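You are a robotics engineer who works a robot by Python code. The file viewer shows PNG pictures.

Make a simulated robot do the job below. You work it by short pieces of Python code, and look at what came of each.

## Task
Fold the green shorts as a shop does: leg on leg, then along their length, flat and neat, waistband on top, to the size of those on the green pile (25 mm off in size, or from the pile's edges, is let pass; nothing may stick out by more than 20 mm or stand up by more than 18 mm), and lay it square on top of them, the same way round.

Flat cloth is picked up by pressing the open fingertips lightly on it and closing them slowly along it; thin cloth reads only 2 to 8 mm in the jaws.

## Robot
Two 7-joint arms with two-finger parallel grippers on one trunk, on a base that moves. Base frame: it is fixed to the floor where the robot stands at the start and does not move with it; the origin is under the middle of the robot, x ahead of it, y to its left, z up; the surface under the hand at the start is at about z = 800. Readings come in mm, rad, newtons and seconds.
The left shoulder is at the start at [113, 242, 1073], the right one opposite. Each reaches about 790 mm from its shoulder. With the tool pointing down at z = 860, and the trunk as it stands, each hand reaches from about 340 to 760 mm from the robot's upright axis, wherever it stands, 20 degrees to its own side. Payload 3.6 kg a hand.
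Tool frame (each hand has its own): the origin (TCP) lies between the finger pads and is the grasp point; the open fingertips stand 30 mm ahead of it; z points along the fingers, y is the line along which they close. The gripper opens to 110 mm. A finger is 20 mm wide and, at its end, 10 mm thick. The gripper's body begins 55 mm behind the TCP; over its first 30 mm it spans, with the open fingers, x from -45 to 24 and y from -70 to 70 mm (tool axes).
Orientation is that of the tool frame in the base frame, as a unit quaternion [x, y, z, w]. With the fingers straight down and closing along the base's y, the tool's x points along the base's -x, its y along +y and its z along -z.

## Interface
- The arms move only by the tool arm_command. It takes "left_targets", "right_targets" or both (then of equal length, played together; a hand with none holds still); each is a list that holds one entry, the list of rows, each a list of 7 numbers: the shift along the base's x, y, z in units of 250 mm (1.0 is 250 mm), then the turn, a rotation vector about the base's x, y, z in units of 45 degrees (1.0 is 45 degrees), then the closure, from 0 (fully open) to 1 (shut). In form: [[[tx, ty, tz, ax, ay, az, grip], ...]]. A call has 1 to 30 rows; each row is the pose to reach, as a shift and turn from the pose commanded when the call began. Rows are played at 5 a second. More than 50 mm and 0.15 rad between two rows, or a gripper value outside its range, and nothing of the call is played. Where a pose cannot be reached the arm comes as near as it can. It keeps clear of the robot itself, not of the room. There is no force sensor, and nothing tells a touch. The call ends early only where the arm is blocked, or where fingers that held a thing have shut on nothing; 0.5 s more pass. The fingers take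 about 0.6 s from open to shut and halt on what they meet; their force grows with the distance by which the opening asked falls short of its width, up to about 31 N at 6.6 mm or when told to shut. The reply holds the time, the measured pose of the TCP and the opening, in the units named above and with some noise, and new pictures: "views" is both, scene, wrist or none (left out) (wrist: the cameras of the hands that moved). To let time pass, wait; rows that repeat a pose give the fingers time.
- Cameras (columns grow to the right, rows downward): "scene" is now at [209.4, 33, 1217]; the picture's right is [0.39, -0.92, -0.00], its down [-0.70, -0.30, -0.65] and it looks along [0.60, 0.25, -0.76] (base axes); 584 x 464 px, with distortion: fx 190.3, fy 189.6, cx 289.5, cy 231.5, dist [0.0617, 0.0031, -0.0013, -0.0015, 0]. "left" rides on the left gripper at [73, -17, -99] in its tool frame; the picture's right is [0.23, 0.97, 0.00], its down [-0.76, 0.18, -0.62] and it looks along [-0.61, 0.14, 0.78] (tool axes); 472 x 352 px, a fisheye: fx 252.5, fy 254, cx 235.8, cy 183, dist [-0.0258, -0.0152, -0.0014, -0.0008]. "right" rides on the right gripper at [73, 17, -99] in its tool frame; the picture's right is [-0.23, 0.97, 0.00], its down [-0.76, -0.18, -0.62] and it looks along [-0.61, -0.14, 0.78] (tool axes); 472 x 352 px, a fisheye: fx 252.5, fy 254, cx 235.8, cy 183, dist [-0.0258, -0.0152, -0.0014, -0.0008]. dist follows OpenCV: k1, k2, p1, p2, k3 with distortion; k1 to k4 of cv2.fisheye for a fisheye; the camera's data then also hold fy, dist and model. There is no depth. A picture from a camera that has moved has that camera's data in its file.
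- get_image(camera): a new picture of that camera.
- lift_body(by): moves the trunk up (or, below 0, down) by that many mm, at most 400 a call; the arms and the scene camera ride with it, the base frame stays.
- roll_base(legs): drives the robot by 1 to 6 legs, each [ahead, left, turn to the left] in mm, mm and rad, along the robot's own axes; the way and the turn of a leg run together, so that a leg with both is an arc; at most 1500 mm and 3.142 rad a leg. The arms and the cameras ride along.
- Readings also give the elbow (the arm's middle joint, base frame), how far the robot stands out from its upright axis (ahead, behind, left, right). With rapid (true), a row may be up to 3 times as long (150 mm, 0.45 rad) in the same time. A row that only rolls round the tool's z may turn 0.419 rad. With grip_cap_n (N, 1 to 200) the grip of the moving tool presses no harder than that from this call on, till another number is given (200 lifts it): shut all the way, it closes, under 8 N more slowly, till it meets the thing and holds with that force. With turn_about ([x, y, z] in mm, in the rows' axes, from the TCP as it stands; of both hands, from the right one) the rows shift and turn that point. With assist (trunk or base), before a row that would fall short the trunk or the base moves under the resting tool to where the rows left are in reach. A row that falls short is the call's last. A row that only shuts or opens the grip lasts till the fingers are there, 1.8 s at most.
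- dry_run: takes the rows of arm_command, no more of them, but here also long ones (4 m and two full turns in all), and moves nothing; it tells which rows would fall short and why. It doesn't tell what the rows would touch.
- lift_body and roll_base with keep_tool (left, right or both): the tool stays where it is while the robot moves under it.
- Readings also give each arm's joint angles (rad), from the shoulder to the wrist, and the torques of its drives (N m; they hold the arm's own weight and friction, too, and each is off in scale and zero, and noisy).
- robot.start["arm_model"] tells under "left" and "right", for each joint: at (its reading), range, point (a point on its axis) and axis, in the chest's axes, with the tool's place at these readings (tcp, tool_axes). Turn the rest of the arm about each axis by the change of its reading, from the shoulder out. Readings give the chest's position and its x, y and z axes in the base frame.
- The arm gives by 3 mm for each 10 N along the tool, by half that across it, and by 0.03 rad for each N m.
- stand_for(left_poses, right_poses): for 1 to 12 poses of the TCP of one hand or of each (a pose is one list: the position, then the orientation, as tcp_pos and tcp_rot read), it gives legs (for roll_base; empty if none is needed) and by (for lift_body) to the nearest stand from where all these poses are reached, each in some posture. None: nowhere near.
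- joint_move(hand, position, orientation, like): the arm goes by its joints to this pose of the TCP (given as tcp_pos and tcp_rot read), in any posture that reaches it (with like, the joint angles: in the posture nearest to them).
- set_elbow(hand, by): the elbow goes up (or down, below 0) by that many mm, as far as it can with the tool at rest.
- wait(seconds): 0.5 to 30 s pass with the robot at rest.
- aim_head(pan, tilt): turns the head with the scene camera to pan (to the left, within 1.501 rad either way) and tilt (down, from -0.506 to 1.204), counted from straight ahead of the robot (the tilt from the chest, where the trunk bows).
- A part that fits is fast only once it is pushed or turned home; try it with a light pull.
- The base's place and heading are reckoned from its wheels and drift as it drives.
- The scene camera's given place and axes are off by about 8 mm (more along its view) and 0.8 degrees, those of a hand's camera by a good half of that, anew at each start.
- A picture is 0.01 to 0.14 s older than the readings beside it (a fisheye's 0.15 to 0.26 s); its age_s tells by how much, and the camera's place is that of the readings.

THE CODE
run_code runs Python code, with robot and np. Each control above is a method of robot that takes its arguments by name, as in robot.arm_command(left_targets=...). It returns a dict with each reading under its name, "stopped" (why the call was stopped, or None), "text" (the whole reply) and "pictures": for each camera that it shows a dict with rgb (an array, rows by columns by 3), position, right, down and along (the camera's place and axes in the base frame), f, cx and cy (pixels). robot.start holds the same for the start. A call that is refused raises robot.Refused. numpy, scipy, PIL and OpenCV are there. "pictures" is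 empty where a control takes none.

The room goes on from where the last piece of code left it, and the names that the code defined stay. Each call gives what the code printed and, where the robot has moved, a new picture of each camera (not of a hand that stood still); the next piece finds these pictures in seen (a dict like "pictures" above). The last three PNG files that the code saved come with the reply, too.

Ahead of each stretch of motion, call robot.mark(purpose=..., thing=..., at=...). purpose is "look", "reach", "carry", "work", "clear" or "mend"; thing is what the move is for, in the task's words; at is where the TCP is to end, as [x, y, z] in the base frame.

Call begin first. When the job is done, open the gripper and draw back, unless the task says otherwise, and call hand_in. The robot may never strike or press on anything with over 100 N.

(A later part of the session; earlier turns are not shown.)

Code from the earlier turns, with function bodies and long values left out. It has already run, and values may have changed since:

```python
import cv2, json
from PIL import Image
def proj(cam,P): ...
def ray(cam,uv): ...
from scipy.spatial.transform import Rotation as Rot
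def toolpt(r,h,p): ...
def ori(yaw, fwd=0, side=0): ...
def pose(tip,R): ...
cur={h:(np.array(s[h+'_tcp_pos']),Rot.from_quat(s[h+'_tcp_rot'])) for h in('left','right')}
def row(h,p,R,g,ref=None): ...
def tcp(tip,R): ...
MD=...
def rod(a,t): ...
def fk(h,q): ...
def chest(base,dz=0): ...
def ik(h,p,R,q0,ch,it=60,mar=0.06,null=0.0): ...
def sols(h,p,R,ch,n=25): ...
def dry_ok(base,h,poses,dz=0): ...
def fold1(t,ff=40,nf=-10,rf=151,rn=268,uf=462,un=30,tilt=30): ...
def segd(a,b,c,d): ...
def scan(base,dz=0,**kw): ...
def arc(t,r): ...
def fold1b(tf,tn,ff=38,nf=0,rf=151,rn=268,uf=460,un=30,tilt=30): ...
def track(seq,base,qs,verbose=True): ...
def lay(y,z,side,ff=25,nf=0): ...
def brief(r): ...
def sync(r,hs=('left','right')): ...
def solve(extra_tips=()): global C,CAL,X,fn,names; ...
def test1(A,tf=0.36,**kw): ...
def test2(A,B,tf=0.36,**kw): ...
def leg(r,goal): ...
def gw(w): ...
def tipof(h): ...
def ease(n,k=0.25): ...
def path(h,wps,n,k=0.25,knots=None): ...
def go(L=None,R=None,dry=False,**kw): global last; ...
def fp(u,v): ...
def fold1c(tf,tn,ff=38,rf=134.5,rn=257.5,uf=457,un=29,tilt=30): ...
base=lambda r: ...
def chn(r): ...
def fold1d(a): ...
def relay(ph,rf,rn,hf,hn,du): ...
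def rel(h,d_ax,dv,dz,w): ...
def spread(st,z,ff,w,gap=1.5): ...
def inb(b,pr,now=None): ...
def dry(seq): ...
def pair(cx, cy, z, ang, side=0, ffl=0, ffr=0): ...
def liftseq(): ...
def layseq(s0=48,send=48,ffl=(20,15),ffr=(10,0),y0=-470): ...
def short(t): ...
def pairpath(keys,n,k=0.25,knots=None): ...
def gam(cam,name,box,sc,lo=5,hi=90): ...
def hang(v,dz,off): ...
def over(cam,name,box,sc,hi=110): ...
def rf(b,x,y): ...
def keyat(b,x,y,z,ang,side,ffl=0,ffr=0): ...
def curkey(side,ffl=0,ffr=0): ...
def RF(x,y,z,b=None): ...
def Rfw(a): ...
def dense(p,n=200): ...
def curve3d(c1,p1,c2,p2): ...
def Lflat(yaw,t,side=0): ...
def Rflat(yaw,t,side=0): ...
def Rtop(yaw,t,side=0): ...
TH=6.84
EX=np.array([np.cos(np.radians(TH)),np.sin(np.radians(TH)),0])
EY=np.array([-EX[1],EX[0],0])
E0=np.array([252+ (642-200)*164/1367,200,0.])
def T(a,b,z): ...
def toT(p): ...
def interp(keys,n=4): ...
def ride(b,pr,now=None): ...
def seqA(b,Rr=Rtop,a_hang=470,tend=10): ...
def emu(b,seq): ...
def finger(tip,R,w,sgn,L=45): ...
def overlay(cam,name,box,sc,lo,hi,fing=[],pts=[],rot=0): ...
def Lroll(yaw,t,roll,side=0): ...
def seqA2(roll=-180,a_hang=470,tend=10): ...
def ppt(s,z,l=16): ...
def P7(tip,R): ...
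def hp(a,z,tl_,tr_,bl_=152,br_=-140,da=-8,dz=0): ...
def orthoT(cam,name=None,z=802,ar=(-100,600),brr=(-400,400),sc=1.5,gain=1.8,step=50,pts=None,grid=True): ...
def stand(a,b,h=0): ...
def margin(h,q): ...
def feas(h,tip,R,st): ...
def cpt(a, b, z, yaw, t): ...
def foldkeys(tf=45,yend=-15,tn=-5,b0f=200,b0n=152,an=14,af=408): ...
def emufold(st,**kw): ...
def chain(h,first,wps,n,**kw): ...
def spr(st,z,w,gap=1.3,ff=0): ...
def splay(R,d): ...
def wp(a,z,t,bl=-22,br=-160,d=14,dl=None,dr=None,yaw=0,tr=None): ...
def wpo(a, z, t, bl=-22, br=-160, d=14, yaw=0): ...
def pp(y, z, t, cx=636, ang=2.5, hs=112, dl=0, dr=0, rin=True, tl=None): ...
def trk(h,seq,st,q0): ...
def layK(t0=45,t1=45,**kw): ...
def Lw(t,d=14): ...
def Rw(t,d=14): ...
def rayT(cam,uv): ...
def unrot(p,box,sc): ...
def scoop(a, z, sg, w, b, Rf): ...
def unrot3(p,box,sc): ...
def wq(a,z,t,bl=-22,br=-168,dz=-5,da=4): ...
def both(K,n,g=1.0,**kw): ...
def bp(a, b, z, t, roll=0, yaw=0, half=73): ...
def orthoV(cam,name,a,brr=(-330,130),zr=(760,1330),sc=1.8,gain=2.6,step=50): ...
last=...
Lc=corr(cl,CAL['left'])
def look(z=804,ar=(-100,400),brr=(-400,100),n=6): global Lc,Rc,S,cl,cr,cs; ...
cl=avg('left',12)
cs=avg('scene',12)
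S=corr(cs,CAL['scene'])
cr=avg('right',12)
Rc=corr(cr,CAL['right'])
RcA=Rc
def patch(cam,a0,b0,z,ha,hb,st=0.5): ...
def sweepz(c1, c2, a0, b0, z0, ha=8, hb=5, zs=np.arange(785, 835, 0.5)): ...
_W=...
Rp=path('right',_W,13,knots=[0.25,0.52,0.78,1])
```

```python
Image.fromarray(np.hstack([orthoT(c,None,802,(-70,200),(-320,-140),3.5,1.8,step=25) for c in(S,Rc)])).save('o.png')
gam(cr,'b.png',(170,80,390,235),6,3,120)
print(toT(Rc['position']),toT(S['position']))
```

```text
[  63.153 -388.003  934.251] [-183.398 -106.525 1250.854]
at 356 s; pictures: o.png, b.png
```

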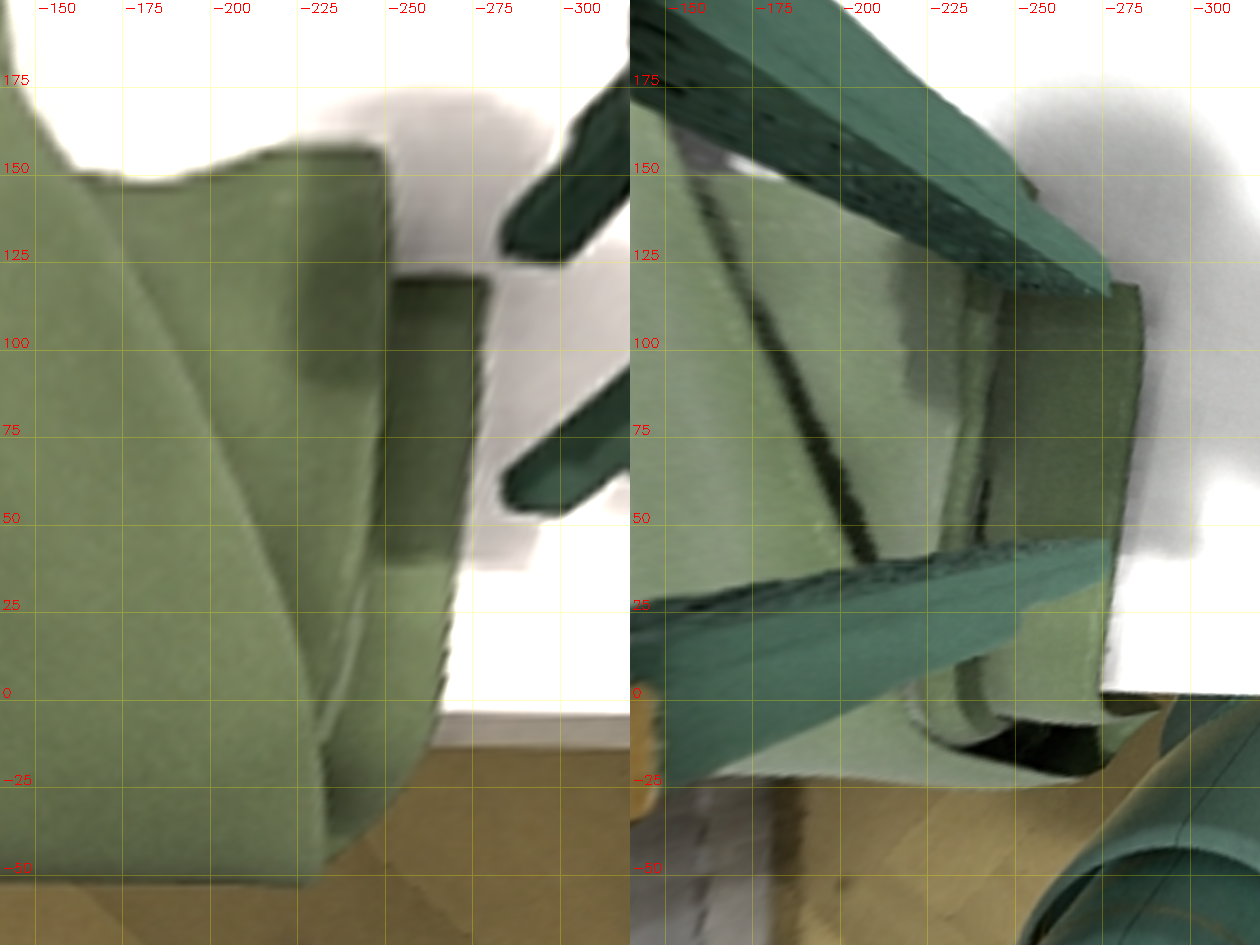

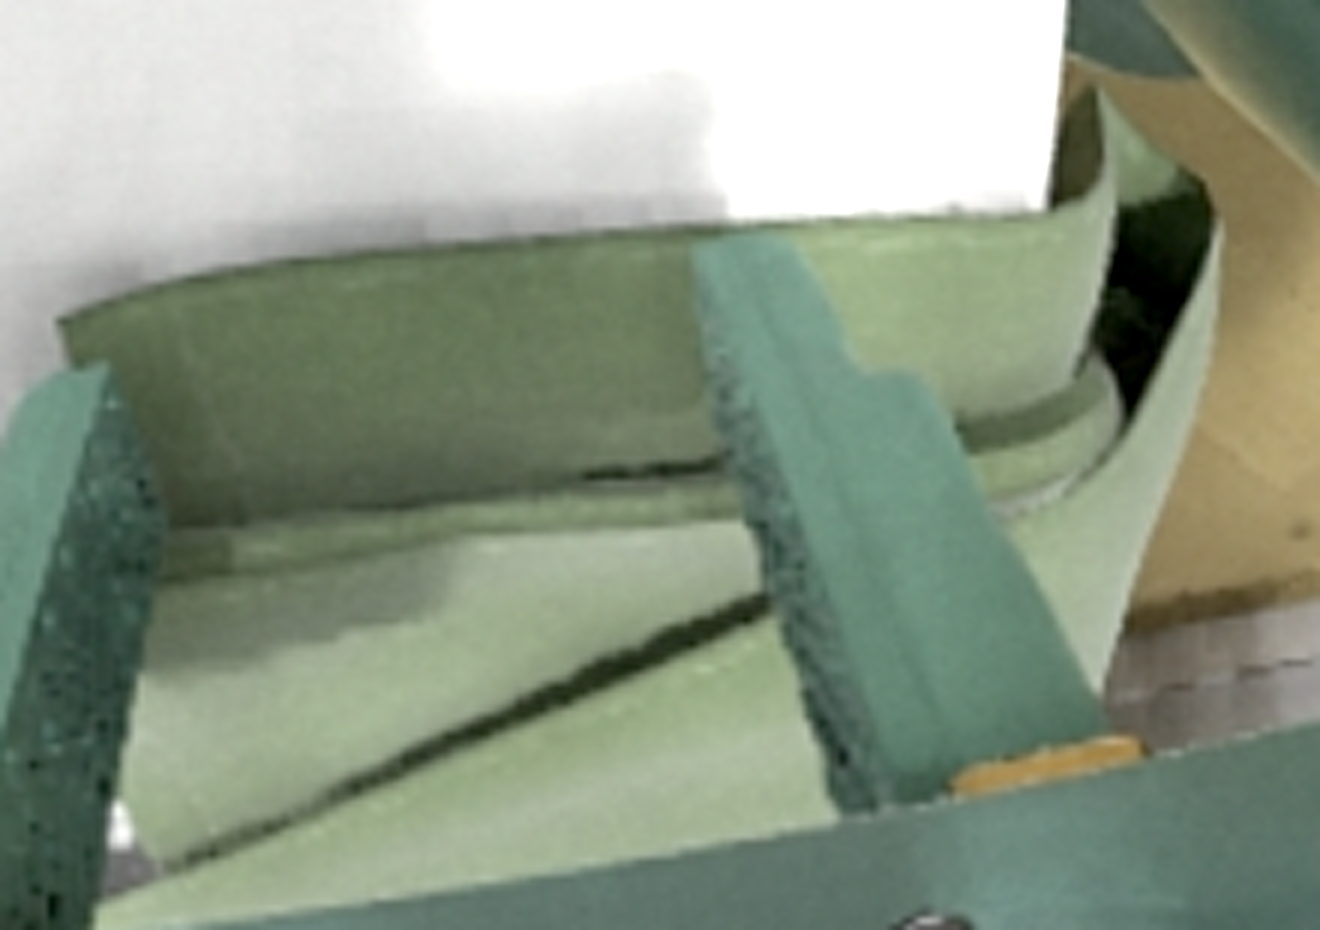

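```python
brief(last)
print({k:v for k,v in last.items() if k not in('pictures','text')})
for h in('left','right'):
    m=robot.start['arm_model'][h];print(h,[j['range'] for j in m['joints']] if 'joints' in m else m)
```

```text
stopped: None t 355.6 base [-83.8, 52.2, 0.123] chest [11.0, 61.2, 1078.2]
left [479.0, 250.8, 851.3] [0.594, 0.754, -0.271, -0.074] w 6.3 q [1.616, 0.319, -1.312, 0.916, 2.674, -2.337, 0.054] tau [22.72, 0.05, 4.7, 1.95, 0.44, 0.13, -0.01]
right [416.8, -80.7, 855.4] [0.743, -0.658, -0.092, -0.082] w 56.0 q [1.398, 0.897, -1.141, 2.025, 2.079, -1.869, 0.086] tau [11.9, 0.5, 5.35, 1.05, 0.3, -0.11, 0.08]
{'stopped': None, 'clock': 355.6, 'left_tcp_pos': [479.0, 250.8, 851.3], 'left_tcp_rot': [0.594, 0.754, -0.271, -0.074], 'left_gripper_width': 6.3, 'left_joint angles': [1.616, 0.319, -1.312, 0.916, 2.674, -2.337, 0.054], 'left_joint torques': [22.72, 0.05, 4.7, 1.95, 0.44, 0.13, -0.01], 'left_elbow': [288.1, 411.0, 1013.9], 'right_tcp_pos': [416.8, -80.7, 855.4], 'right_tcp_rot': [0.743, -0.658, -0.092, -0.082], 'right_gripper_width': 56.0, 'right_joint angles': [1.398, 0.897, -1.141, 2.025, 2.079, -1.869, 0.086], 'right_joint torques': [11.9, 0.5, 5.35, 1.05, 0.3, -0.11, 0.08], 'right_elbow': [285.1, -378.0, 993.0], "right joints allow a turn about the tool's z of": [3.142, -3.665], 'trunk travel left (down, up)': [-192.0, 572.0], 'robot x, y, heading': [-83.8, 52.2, 0.123], 'stands out': [720.0, 300.0, 380.0, 540.0], 'chest position': [11.0, 61.2, 1078.2], 'chest axes': [[0.9579, 0.1172, -0.2622], [-0.1214, 0.9926, 0.0001], [0.2603, 0.0318, 0.965]], 'head pan, tilt': [0.002, 0.579]}
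left {'at': [0.1384, 2.35131, 0.3365, 1.94953, 2.86199, -1.70327, 1.01683], 'range': [[-1.15192, 2.96706], [-0.40143, 2.56563], [-2.56563, 2.56563], [0.03491, 2.51327], [-2.86234, 2.86234], [-2.86234, 2.86234], [-3.00197, 3.00197]], 'point': [[19.3, 173.5, 0.2], [19.3, 241.6, 0.2], [10.2, 308.1, 65.4], [15.2, 456.5, 228.2], [102.9, 429.1, 258.3], [274.1, 335.4, 273.9], [288.5, 335.5, 220.9]], 'axis': [[0.0, -1.0, -0.0001], [0.9904, 0.0, 0.1386], [0.0975, -0.7105, -0.6969], [0.4199, 0.6643, -0.6184], [-0.8744, 0.4786, -0.0797], [-0.8449, -0.4507, 0.288], [-0.2619, -0.0021, 0.9651]], 'slides': [False, False, False, False, False, False, False], 'tcp': [323.9, 335.8, 90.6], 'tool_axes': [[-0.9651, 0.0079, -0.2618], [0.0071, 1.0, 0.0041], [0.2619, 0.0021, -0.9651]]}
right {'at': [2.37173, 0.33545, -1.57865, 1.85127, -1.66103, 1.93173, -2.241], 'range': [[-1.15192, 2.96706], [-0.40143, 2.56563], [-2.56563, 2.56563], [0.03491, 2.51327], [-2.86234, 2.86234], [-2.86234, 2.86234], [-3.00197, 3.00197]], 'point': [[19.3, -173.8, 0.1], [19.3, -241.8, 0.1], [80.8, -272.7, 63.6], [231.1, -317.1, 218.5], [255.4, -226.7, 242.5], [264.0, -31.1, 249.2], [278.3, -30.7, 196.1]], 'axis': [[0.0, -1.0, -0.0001], [0.7184, 0.0001, -0.6957], [0.6569, -0.3293, 0.6783], [-0.7166, 0.0073, 0.6975], [0.0436, 0.9985, 0.0344], [-0.5227, 0.5463, -0.6545], [0.2598, 0.0072, -0.9656]], 'slides': [False, False, False, False, False, False, False], 'tcp': [313.3, -29.7, 65.8], 'tool_axes': [[-0.9657, 0.0071, -0.2597], [0.005, 1.0, 0.0088], [0.2598, 0.0072, -0.9656]]}
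at 356 s; pictures: none, as the robot has not moved
```

```python
import time,itertools
def hold(c,psi,t,dl=0,dr=0,rin=False,hs=111,roll=0):
    e=np.array([-np.sin(np.radians(psi)),np.cos(np.radians(psi)),0]);c=np.asarray(c,float)
    return [(c+hs*e+[0,0,2.5],splay(Lflat(psi,t),-dl)),(c-hs*e-[0,0,2.5],splay(Lflat(psi,t),-dr) if rin else splay(Rflat(psi,t),dr))]
def lay(t0,t1,**kw):
    return [hold([640-(y+235)*np.tan(np.radians(2.5)),y,z],-87.5,t,**kw) for y,z,t in[(-470,1140,t0),(-470,1080,t0),(-405,1020,t0),(-320,940,(t0+t1)/2),(-240,862,t1),(-205,895,t1)]]
qL=np.array(last['left_joint angles']);qR=np.array(last['right_joint angles'])
ST1=stand(-555,-100,0)
def evalarm(i,h,q0,st2,t0,t1,**kw):
    gr=[hold(T(-60,-95,900),TH,45,**kw),hold(T(-60,-95,820),TH,75,**kw),hold(T(-12,-95,790),TH,90,**kw),hold(T(-30,-95,805),TH,90,**kw),hold(T(-30,-95,950),TH,70,**kw),hold(T(0,-95,1140),TH,t0,**kw)]
    s=[[cur_[0],cur_[1]] for cur_ in [[(tipof('left'),cur['left'][1]),(tipof('right'),cur['right'][1])]]]
    s0=[[ride(ST1,p) for p in s[0]]]+gr
    E1,Q1=trk(h,[k[i] for k in interp(s0[:2],6)+interp(s0[1:],2)],ST1,q0)
    L_=lay(t0,t1,**kw);s1=[[ride(st2,p,ST1) for p in gr[-1]]]+L_
    E2,Q2=trk(h,[k[i] for k in interp(s1[:2],5)+interp(s1[1:],1)],st2,Q1[-1])
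    m=MD[h];Q=np.vstack([Q1[5:],Q2]);mar=np.minimum(Q-m['lo'],m['hi']-Q)
    return E1[5:].max(),E2.max(),mar.min(),int(mar.min(0).argmin())+1,Q1,Q2
t_=time.time()
for sa,sb,sh in[(-205,-250,-30),(-230,-300,-30),(-230,-250,-45),(-230,-200,-60),(-260,-350,-20)]:
    st2=stand(sa,sb,sh);o=[]
    for dl in(0,15,30):
        e=evalarm(0,'left',qL,st2,45,45,dl=dl);o.append('L%d %.0f/%.0f m%.2f j%d'%(dl,*e[:4]))
    for rin in(False,True):
        for dr in(0,15,30):
            e=evalarm(1,'right',qR,st2,45,45,dr=dr,rin=rin);o.append('R%s%d %.0f/%.0f m%.2f j%d'%('i' if rin else 'o',dr,*e[:4]))
    print((sa,sb,sh),' | '.join(o))
print(time.time()-t_)
```

```text
(-205, -250, -30) L0 108/167 m0.03 j4 | L15 37/0 m0.03 j3 | L30 27/0 m0.03 j3 | Ro0 106/156 m0.03 j4 | Ro15 20/0 m0.03 j4 | Ro30 11/0 m0.03 j4 | Ri0 106/245 m0.03 j4 | Ri15 105/192 m0.03 j4 | Ri30 11/283 m0.03 j1
(-230, -300, -30) L0 108/75 m0.03 j4 | L15 37/0 m0.03 j3 | L30 27/0 m0.03 j3 | Ro0 106/191 m0.03 j4 | Ro15 20/31 m0.03 j4 | Ro30 11/15 m0.03 j4 | Ri0 106/284 m0.03 j4 | Ri15 105/225 m0.03 j4 | Ri30 11/263 m0.03 j1
(-230, -250, -45) L0 108/75 m0.03 j4 | L15 37/0 m0.03 j3 | L30 27/0 m0.03 j3 | Ro0 106/121 m0.03 j4 | Ro15 20/69 m0.03 j4 | Ro30 11/36 m0.03 j4 | Ri0 106/284 m0.03 j4 | Ri15 105/217 m0.03 j4 | Ri30 11/257 m0.03 j1
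(-230, -200, -60) L0 108/79 m0.03 j4 | L15 37/0 m0.03 j3 | L30 27/0 m0.03 j3 | Ro0 106/161 m0.03 j4 | Ro15 20/114 m0.03 j4 | Ro30 11/97 m0.03 j4 | Ri0 106/279 m0.03 j4 | Ri15 105/218 m0.03 j4 | Ri30 11/247 m0.03 j1
(-260, -350, -20) L0 108/110 m0.03 j4 | L15 37/2 m0.03 j3 | L30 27/0 m0.03 j3 | Ro0 106/209 m0.03 j4 | Ro15 20/24 m0.03 j4 | Ro30 11/12 m0.03 j4 | Ri0 106/316 m0.03 j4 | Ri15 105/263 m0.03 j4 | Ri30 11/308 m0.03 j1
10.024346590042114
at 356 s; pictures: none, as the robot has not moved
```

```python
np.set_printoptions(linewidth=200)
st2=stand(-205,-250,-30)
for i,h,q0,kw in[(0,'left',qL,dict(dl=15)),(1,'right',qR,dict(dr=15))]:
    e=evalarm(i,h,q0,st2,45,45,**kw);print(h);print(e[4].round(2));print(e[5].round(2))
print(MD['left']['lo'],MD['left']['hi'],MD['right']['lo'],MD['right']['hi'])
```

```text
left
[[ 1.66  0.45 -1.37  1.31  2.45 -2.1   0.13]
 [ 1.74  0.53 -1.45  1.61  2.24 -1.96  0.26]
 [ 1.83  0.57 -1.53  1.85  2.06 -1.91  0.44]
 [ 1.93  0.55 -1.64  2.05  1.91 -1.94  0.67]
 [ 2.04  0.48 -1.78  2.21  1.81 -2.02  0.95]
 [ 2.19  0.33 -1.96  2.32  1.78 -2.13  1.26]
 [ 2.14  0.12 -2.24  2.34  1.61 -2.31  1.75]
 [ 2.04 -0.18 -2.54  2.22  1.73 -2.58  2.34]
 [ 1.89 -0.09 -2.54  2.06  1.72 -2.83  2.44]
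 [ 1.76 -0.02 -2.54  1.88  1.5  -2.83  2.34]
 [ 1.8  -0.03 -2.54  1.92  1.54 -2.83  2.36]
 [ 1.84 -0.06 -2.54  1.96  1.6  -2.83  2.39]
 [ 2.2  -0.13 -2.5   2.24  1.67 -2.51  2.23]
 [ 2.34  0.16 -2.18  2.36  1.65 -2.33  1.71]
 [ 2.44  0.4  -1.82  2.22  1.87 -2.17  1.08]
 [ 2.55  0.41 -1.65  1.85  2.21 -2.18  0.64]]
[[ 2.37  0.36 -1.49  1.74  2.01 -2.1   0.35]
 [ 2.21  0.28 -1.33  1.59  1.82 -1.98  0.01]
 [ 2.09  0.17 -1.19  1.38  1.67 -1.83 -0.39]
 [ 2.03  0.01 -1.06  1.07  1.6  -1.66 -0.85]
 [ 2.11 -0.29 -0.83  0.38  1.55 -1.47 -1.52]
 [ 1.91 -0.16 -0.91  0.73  1.49 -1.45 -1.36]
 [ 1.71  0.14 -1.    1.26  1.49 -1.48 -1.16]
 [ 1.49  0.44 -1.03  1.64  1.43 -1.39 -1.13]
 [ 1.27  0.69 -1.01  1.85  1.35 -1.22 -1.24]
 [ 1.31  0.81 -0.98  1.94  1.46 -1.26 -1.24]]
right
[[ 1.46  0.93 -1.21  2.13  1.94 -1.75  0.11]
 [ 1.5   0.93 -1.25  2.23  1.79 -1.69  0.17]
 [ 1.52  0.92 -1.27  2.32  1.64 -1.67  0.24]
 [ 1.52  0.9  -1.29  2.39  1.49 -1.68  0.33]
 [ 1.52  0.86 -1.31  2.46  1.35 -1.72  0.41]
 [ 1.5   0.81 -1.34  2.48  1.21 -1.78  0.48]
 [ 1.13  0.8  -1.37  2.48  0.52 -1.69  0.37]
 [ 0.79  0.81 -1.37  2.38 -0.19 -1.44  0.31]
 [ 0.67  0.77 -1.27  2.22 -0.48 -1.24  0.3 ]
 [ 0.59  0.7  -1.18  2.03 -0.79 -1.07  0.38]
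 [ 0.51  0.69 -1.11  2.08 -0.79 -1.03  0.31]
 [ 0.45  0.68 -1.05  2.12 -0.8  -1.01  0.24]
 [ 0.52  0.66 -0.89  2.41 -0.12 -1.26 -0.16]
 [ 0.8   0.51 -0.75  2.48  0.57 -1.77 -0.17]
 [ 1.47  0.62 -0.83  2.41  1.49 -2.17  0.36]
 [ 2.05  0.66 -1.06  2.02  1.97 -2.    0.3 ]]
[[ 2.25  0.68 -1.28  2.05  2.   -2.01  0.56]
 [ 2.39  0.66 -1.45  2.05  2.08 -2.09  0.82]
 [ 2.53  0.62 -1.6   2.02  2.18 -2.17  1.06]
 [ 2.64  0.56 -1.76  1.97  2.29 -2.23  1.27]
 [ 2.74  0.49 -1.92  1.9   2.42 -2.27  1.43]
 [ 2.64  0.5  -1.95  2.02  2.3  -2.21  1.54]
 [ 2.59  0.29 -1.99  2.09  2.29 -2.1   1.76]
 [ 2.48 -0.04 -2.03  2.03  2.27 -2.    2.  ]
 [ 2.29 -0.34 -2.06  1.85  2.27 -2.01  2.17]
 [ 2.27 -0.37 -1.92  1.77  2.42 -2.24  2.26]]
[-1.152 -0.401 -2.566  0.035 -2.862 -2.862 -3.002] [2.967 2.566 2.566 2.513 2.862 2.862 3.002] [-1.152 -0.401 -2.566  0.035 -2.862 -2.862 -3.002] [2.967 2.566 2.566 2.513 2.862 2.862 3.002]
at 356 s; pictures: none, as the robot has not moved
```

```python
import re
_p=tipof('left');_R=cur['left'][1];_ax=_R.apply([0,0,1.])
A0=[[(_p-_ax*42+8*EX+np.array([0,0,6]),Rot.from_euler('z',2,degrees=True)*Lw(-24)),(T(75,-270,880),Rw(10))]]
def t2seq(st1,st2,tg,t0=45,t1=45,**kw):
    gr=[hold(T(-75,-95,885),TH,tg-10,**kw),hold(T(-70,-95,785),TH,tg,**kw),hold(T(-5,-95,782),TH,tg,**kw),hold(T(-30,-95,808),TH,tg,**kw),hold(T(-10,-95,950),TH,tg-15,**kw),hold(T(10,-95,1140),TH,t0,**kw)]
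    g_=[[inb(st1,p) for p in k] for k in gr];l_=[[inb(st2,p) for p in k] for k in lay(t0,t1,**kw)]
    return A0+interp(A0+g_[:1],3)+g_[1:]+interp([g_[-1],l_[0]],3)+l_[1:]
for s1 in[(-555,-100,0),(-555,-200,0),(-590,-150,0),(-540,-150,10)]:
    for tg in(70,80,90):
        t=dry(t2seq(stand(*s1),stand(-205,-250,-30),tg,dl=15,dr=15));print(s1,tg,short(t) or t[:80])
```

```text
(-555, -100, 0) 70 [('r', 'row 3, 4, 5 ', 'joint 4 at its end (1 ', '7.0')]
(-555, -100, 0) 80 [('l', 'row 5 ', 'joint 3, 6 at its end ', '24.0'), ('r', 'row 3, 4, 5 ', 'joint 4 at its end (1 ', '15.0')]
(-555, -100, 0) 90 [('l', 'row 5, 6, 7, 8 ', 'joint 3, 6 at its end ', '77.0'), ('r', 'row 3, 4, 5, 6 ', 'joint 4 at its end (1 ', '20.0')]
(-555, -200, 0) 70 [('l', 'row 4, 5 ', 'joint 4 at its end (1 ', '24.0')]
(-555, -200, 0) 80 [('l', 'row 4, 5 ', 'joint 4 at its end (1 ', '33.0')]
(-555, -200, 0) 90 [('l', 'row 4, 5 ', 'joint 4 at its end (1 ', '40.0'), ('r', 'row 3, 4 ', 'joint 4 at its end (1 ', '27.0')]
(-590, -150, 0) 70 every row is in reach
(-590, -150, 0) 80 every row is in reach
(-590, -150, 0) 90 every row is in reach
(-540, -150, 10) 70 [('r', 'row 3, 4, 5, 6, 7, 8, 9 ', 'joint 4 at its end (1 ', '17.0')]
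(-540, -150, 10) 80 [('r', 'row 3, 4, 5, 6, 7, 8, 9 ', 'joint 4 at its end (1 ', '22.0')]
(-540, -150, 10) 90 [('r', 'row 3, 4, 5, 6, 7, 8, 9 ', 'joint 4 at its end (1 ', '26.0')]
at 356 s; pictures: scene
```

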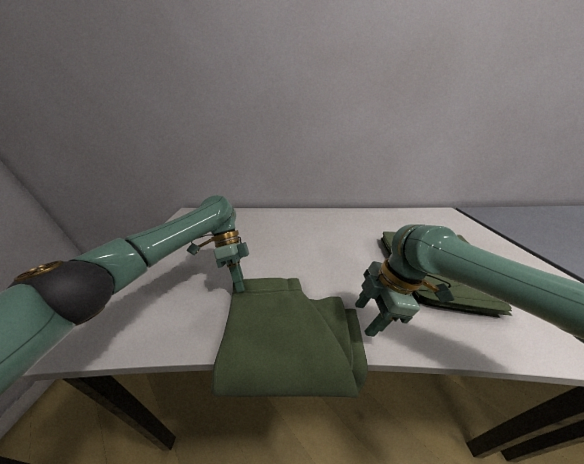

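```python
ST1=stand(-590,-150,0);KW=dict(dl=15,dr=15)
PG=[inb(ST1,p) for p in hold(T(-78,-95,888),TH,72,**KW)]
_p=tipof('left');_R=cur['left'][1];_ax=_R.apply([0,0,1.])
WL=[(_p-_ax*8+np.array([0,0,3])+2*EX,_R,gw(26)),(_p-_ax*42+8*EX+np.array([0,0,6]),Rot.from_euler('z',2,degrees=True)*Lw(-24),gw(30)),(T(170,45,905),splay(Lflat(TH,20),0),gw(45)),PG[0]+(gw(60),)]
WR=[(T(80,-268,880),Rw(8),gw(55)),(T(100,-205,905),Rw(40),gw(58)),PG[1]+(gw(60),)]
Lp=path('left',WL,24,knots=[0.13,0.25,0.6,1]);Rp=path('right',WR,24,knots=[0.25,0.6,1])
if go(Lp,Rp,dry=True):
    robot.mark(purpose='reach',thing='green shorts: folded edge',at=list(map(float,tcp(*hold(T(-30,-95,808),TH,85,**KW)[0]))))
    r=go(Lp,Rp);look(806,(-100,300),(-350,100))
    orthoT(S,'o.png',808,(-120,300),(-350,120),2.2,1.8);brief(r)
```

```text
left max step 19 mm 0.120 rad
right max step 11 mm 0.081 rad
every row is in reach
left err [0.1 0.4 0.2] rot err [ 0.004 -0.002  0.003] w 59.5 tau [12.11, 0.52, 4.16, 4.25, -0.99, -1.12, 0.01]
right err [-0.3 -0.8  0.5] rot err [ 0.    -0.004 -0.004] w 59.1 tau [10.47, -0.87, 3.87, 3.12, -0.88, -0.33, -0.05]
stopped: None t 360.9 chest [10.5, 61.6, 1078.6]
stopped: None t 360.9 base [-83.8, 52.2, 0.123] chest [10.5, 61.6, 1078.6]
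left [377.8, 269.1, 899.7] [0.473, 0.651, 0.509, 0.306] w 59.5 q [1.216, 0.613, -1.496, 2.435, 0.99, -2.864, 1.157] tau [12.11, 0.52, 4.16, 4.25, -0.99, -1.12, 0.01]
right [404.6, 47.6, 895.0] [0.65, -0.474, 0.309, -0.507] w 59.1 q [1.218, 0.611, -1.515, 2.428, 0.339, -1.861, 0.483] tau [10.47, -0.87, 3.87, 3.12, -0.88, -0.33, -0.05]
at 361 s; pictures: scene, right, left, s.png, h.png, o.png
```

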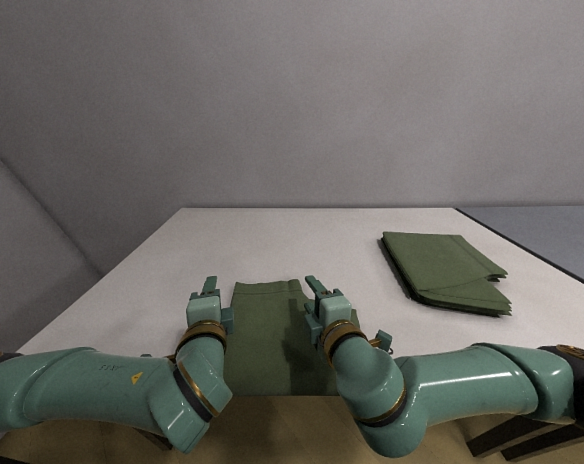

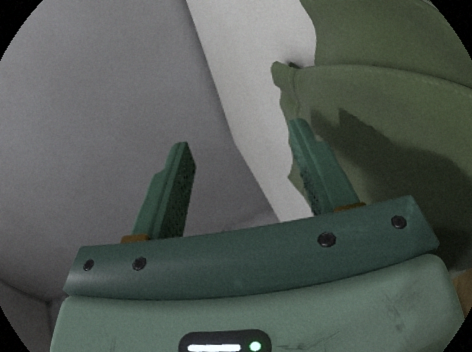

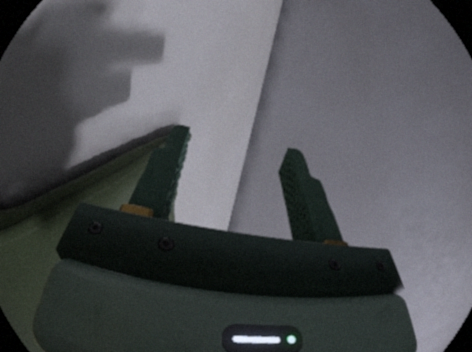

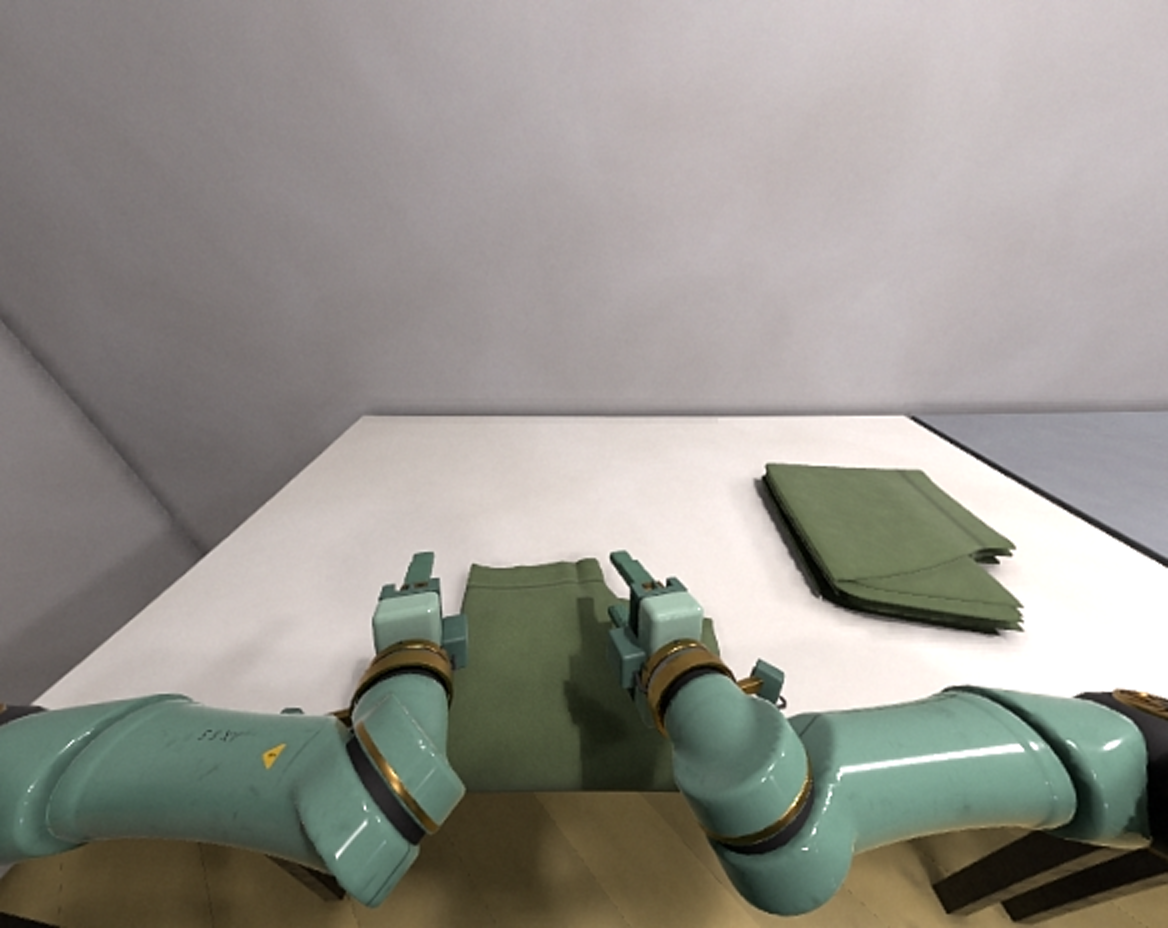

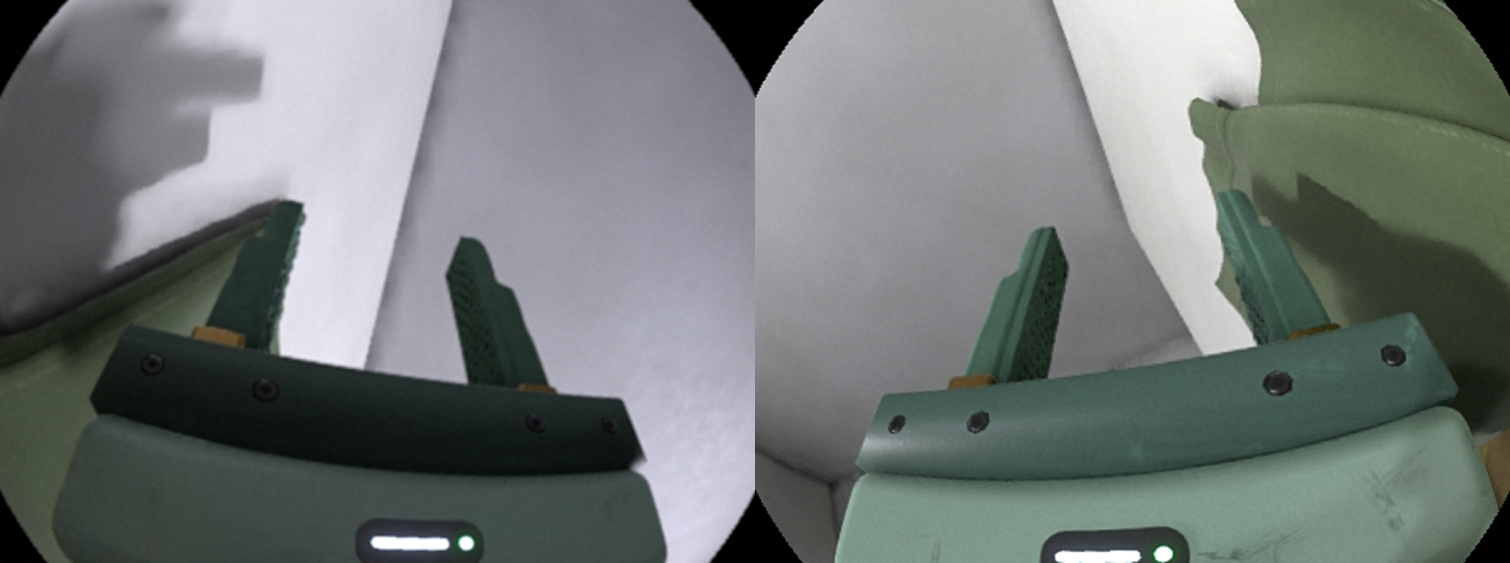

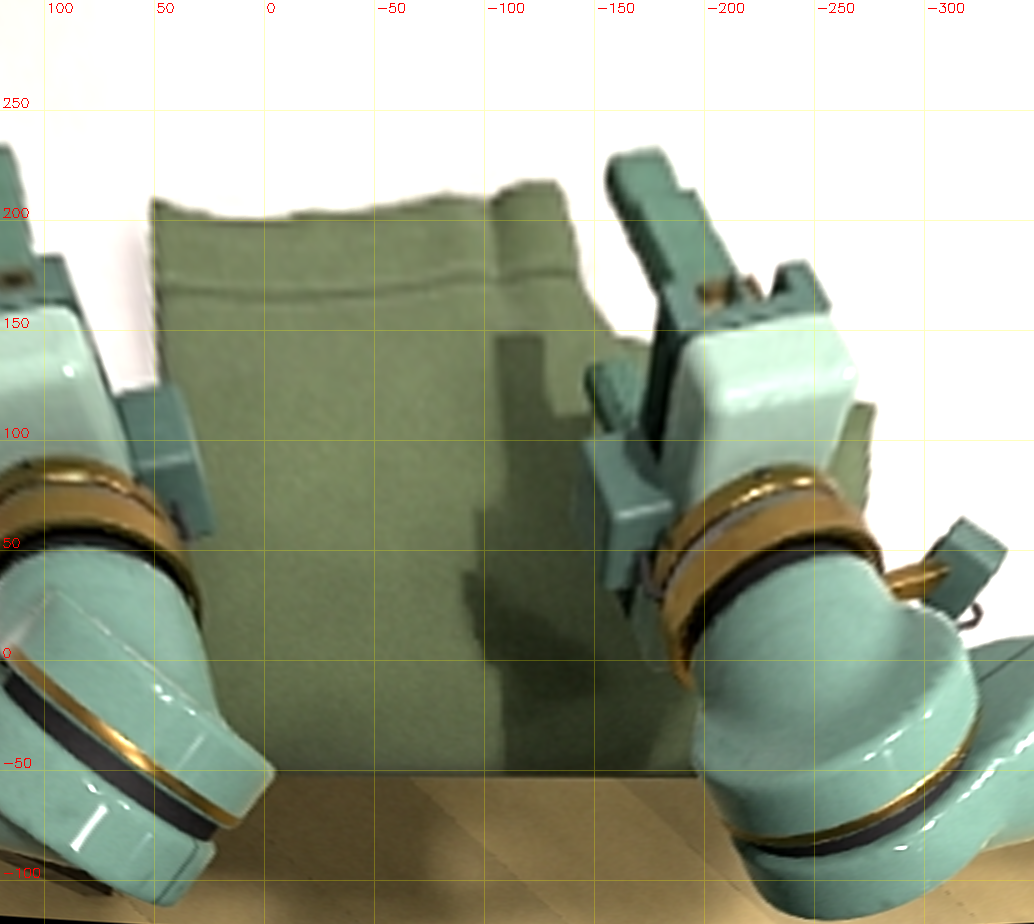

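```python
robot.mark(purpose='reach',thing='green shorts: folded edge',at=list(map(float,tcp(*hold(T(-30,-95,808),TH,85,**KW)[0]))))
r=robot.roll_base(legs=leg(last,ST1));last=r;sync(r);NOW=base(r);brief(r)
look(780,(-150,300),(-350,100),10)
orthoT(S,'o.png',808,(-120,300),(-350,120),2.2,1.8)
print(toT(tipof('left')),toT(tipof('right')),toT(np.r_[NOW[:2],0]))
```

```text
stopped: None t 362.7 base [-259.6, -19.0, 0.119] chest [-164.8, -7.1, 1078.5]
left [203.9, 198.1, 899.5] [0.475, 0.649, 0.508, 0.308] w 59.5 q [1.215, 0.613, -1.496, 2.436, 0.988, -2.864, 1.159] tau [12.58, 1.36, 4.32, 4.28, -0.97, -1.0, -0.02]
right [228.8, -23.4, 894.9] [0.649, -0.475, 0.31, -0.506] w 59.1 q [1.216, 0.609, -1.517, 2.428, 0.337, -1.862, 0.483] tau [9.1, -1.07, 4.12, 3.06, -0.79, -0.5, 0.05]
[-73.033  17.932 890.681] [ -74.664 -205.087  886.05 ] [-586.691 -150.196    0.   ]
at 363 s; pictures: scene, right, left, s.png, h.png, o.png
```

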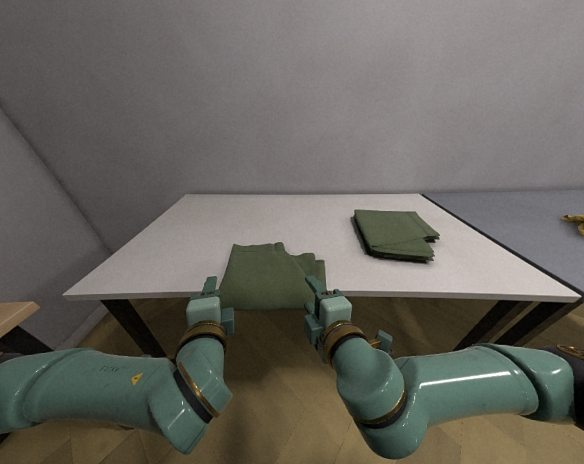

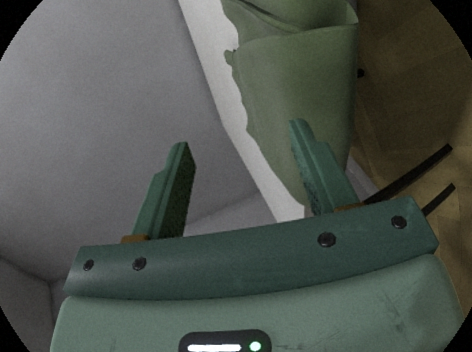

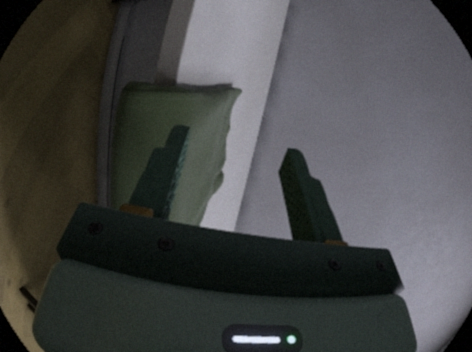

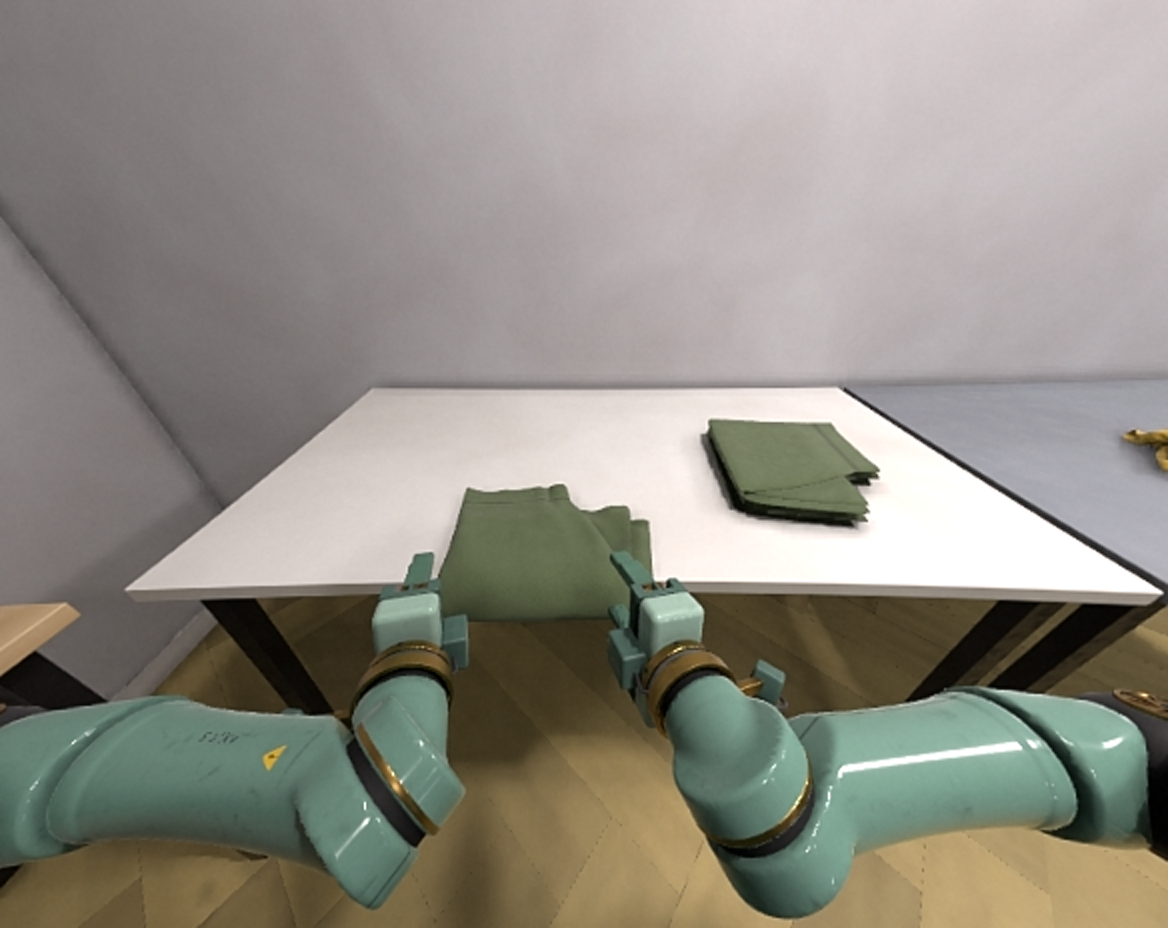

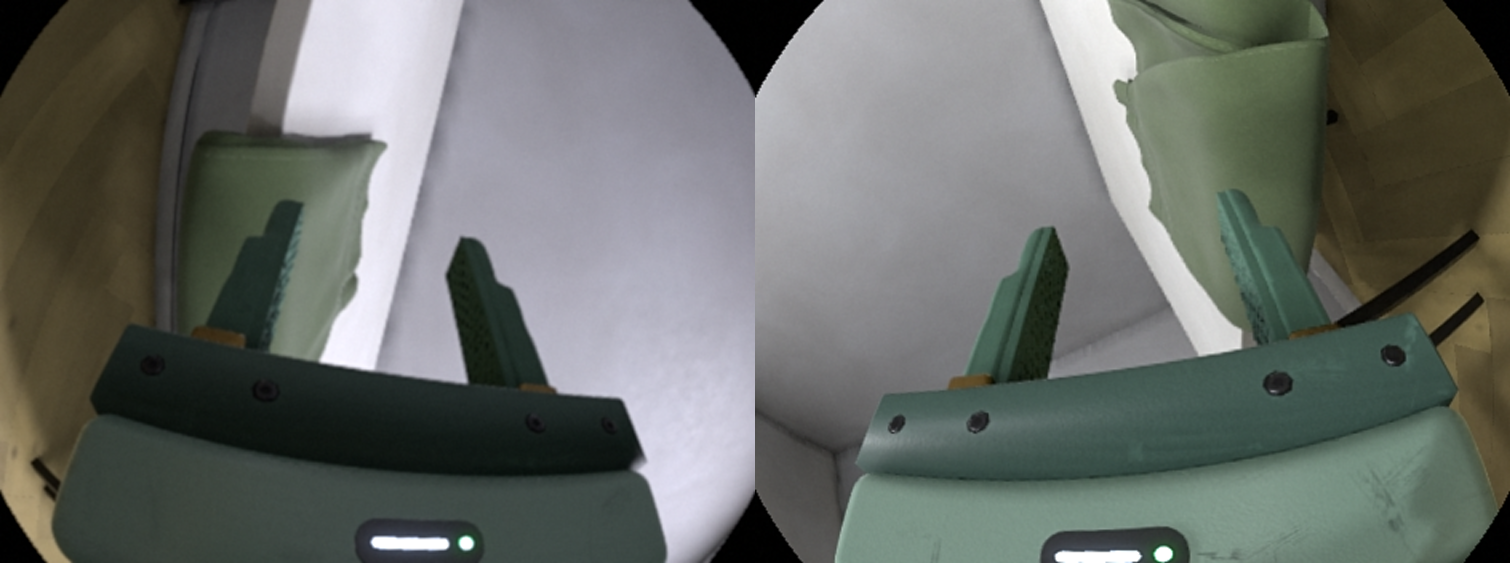

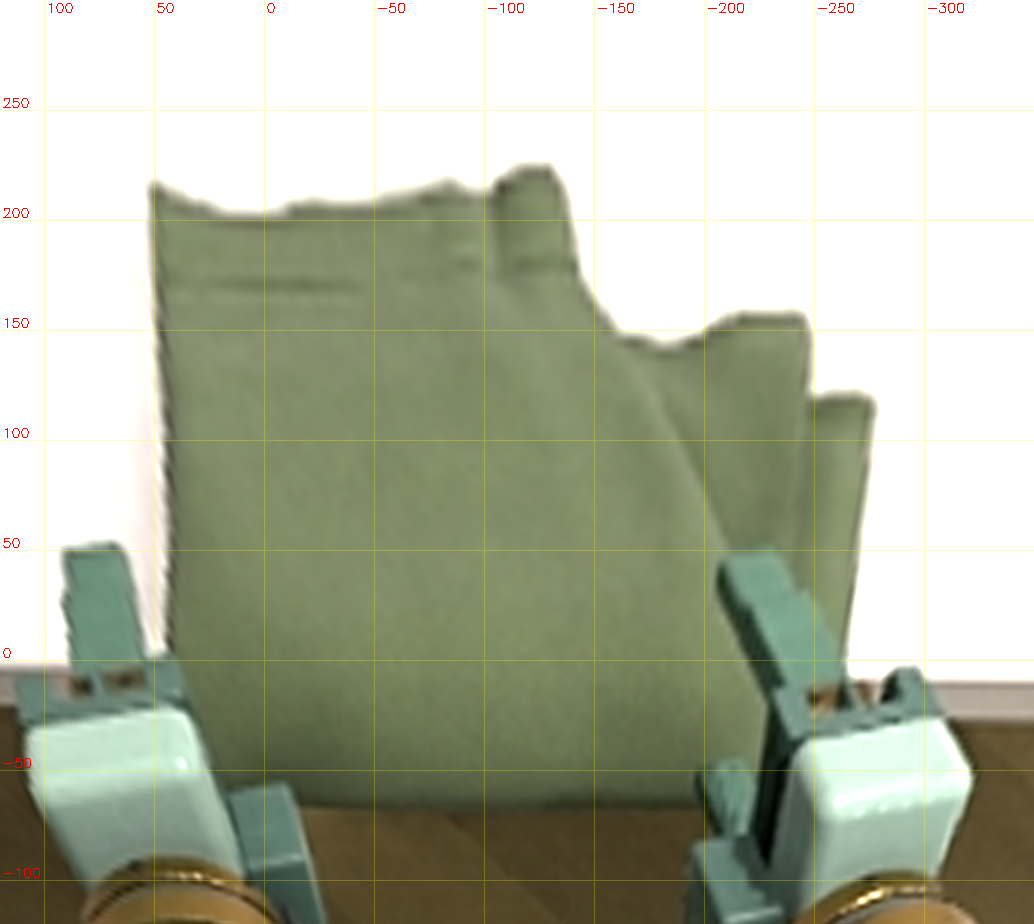

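```python
LcA,RcA=Lc,Rc
def az(cam,uv):
    d=ray(cam,[uv])[0];o=toT(cam['position']);dd=np.array([d@EX,d@EY,d[2]])
    return o,dd
def ata(cam,uv,a):
    o,d=az(cam,uv);return (o+d*(a-o[0])/d[0]).round(1)
def atz(cam,uv,z):
    o,d=az(cam,uv);return (o+d*(z-o[2])/d[2]).round(1)
gam(cl,'a.png',(90,0,260,220),5,3,110);gam(cr,'b.png',(200,0,380,220),5,3,110)
print(toT(Lc['position']),toT(Rc['position']))
Image.fromarray(np.hstack([np.array((orthoV(Lc,'v.png',0,(-120,120),(700,860),3,2.2,20),Image.open('v.png'))[1]),np.array((orthoV(Rc,'v.png',0,(-300,-60),(700,860),3,2.2,20),Image.open('v.png'))[1])])).save('o.png')
```

```text
[-217.421   57.252  918.648] [-180.739 -309.355  903.751]
at 363 s; pictures: b.png, v.png, o.png
```

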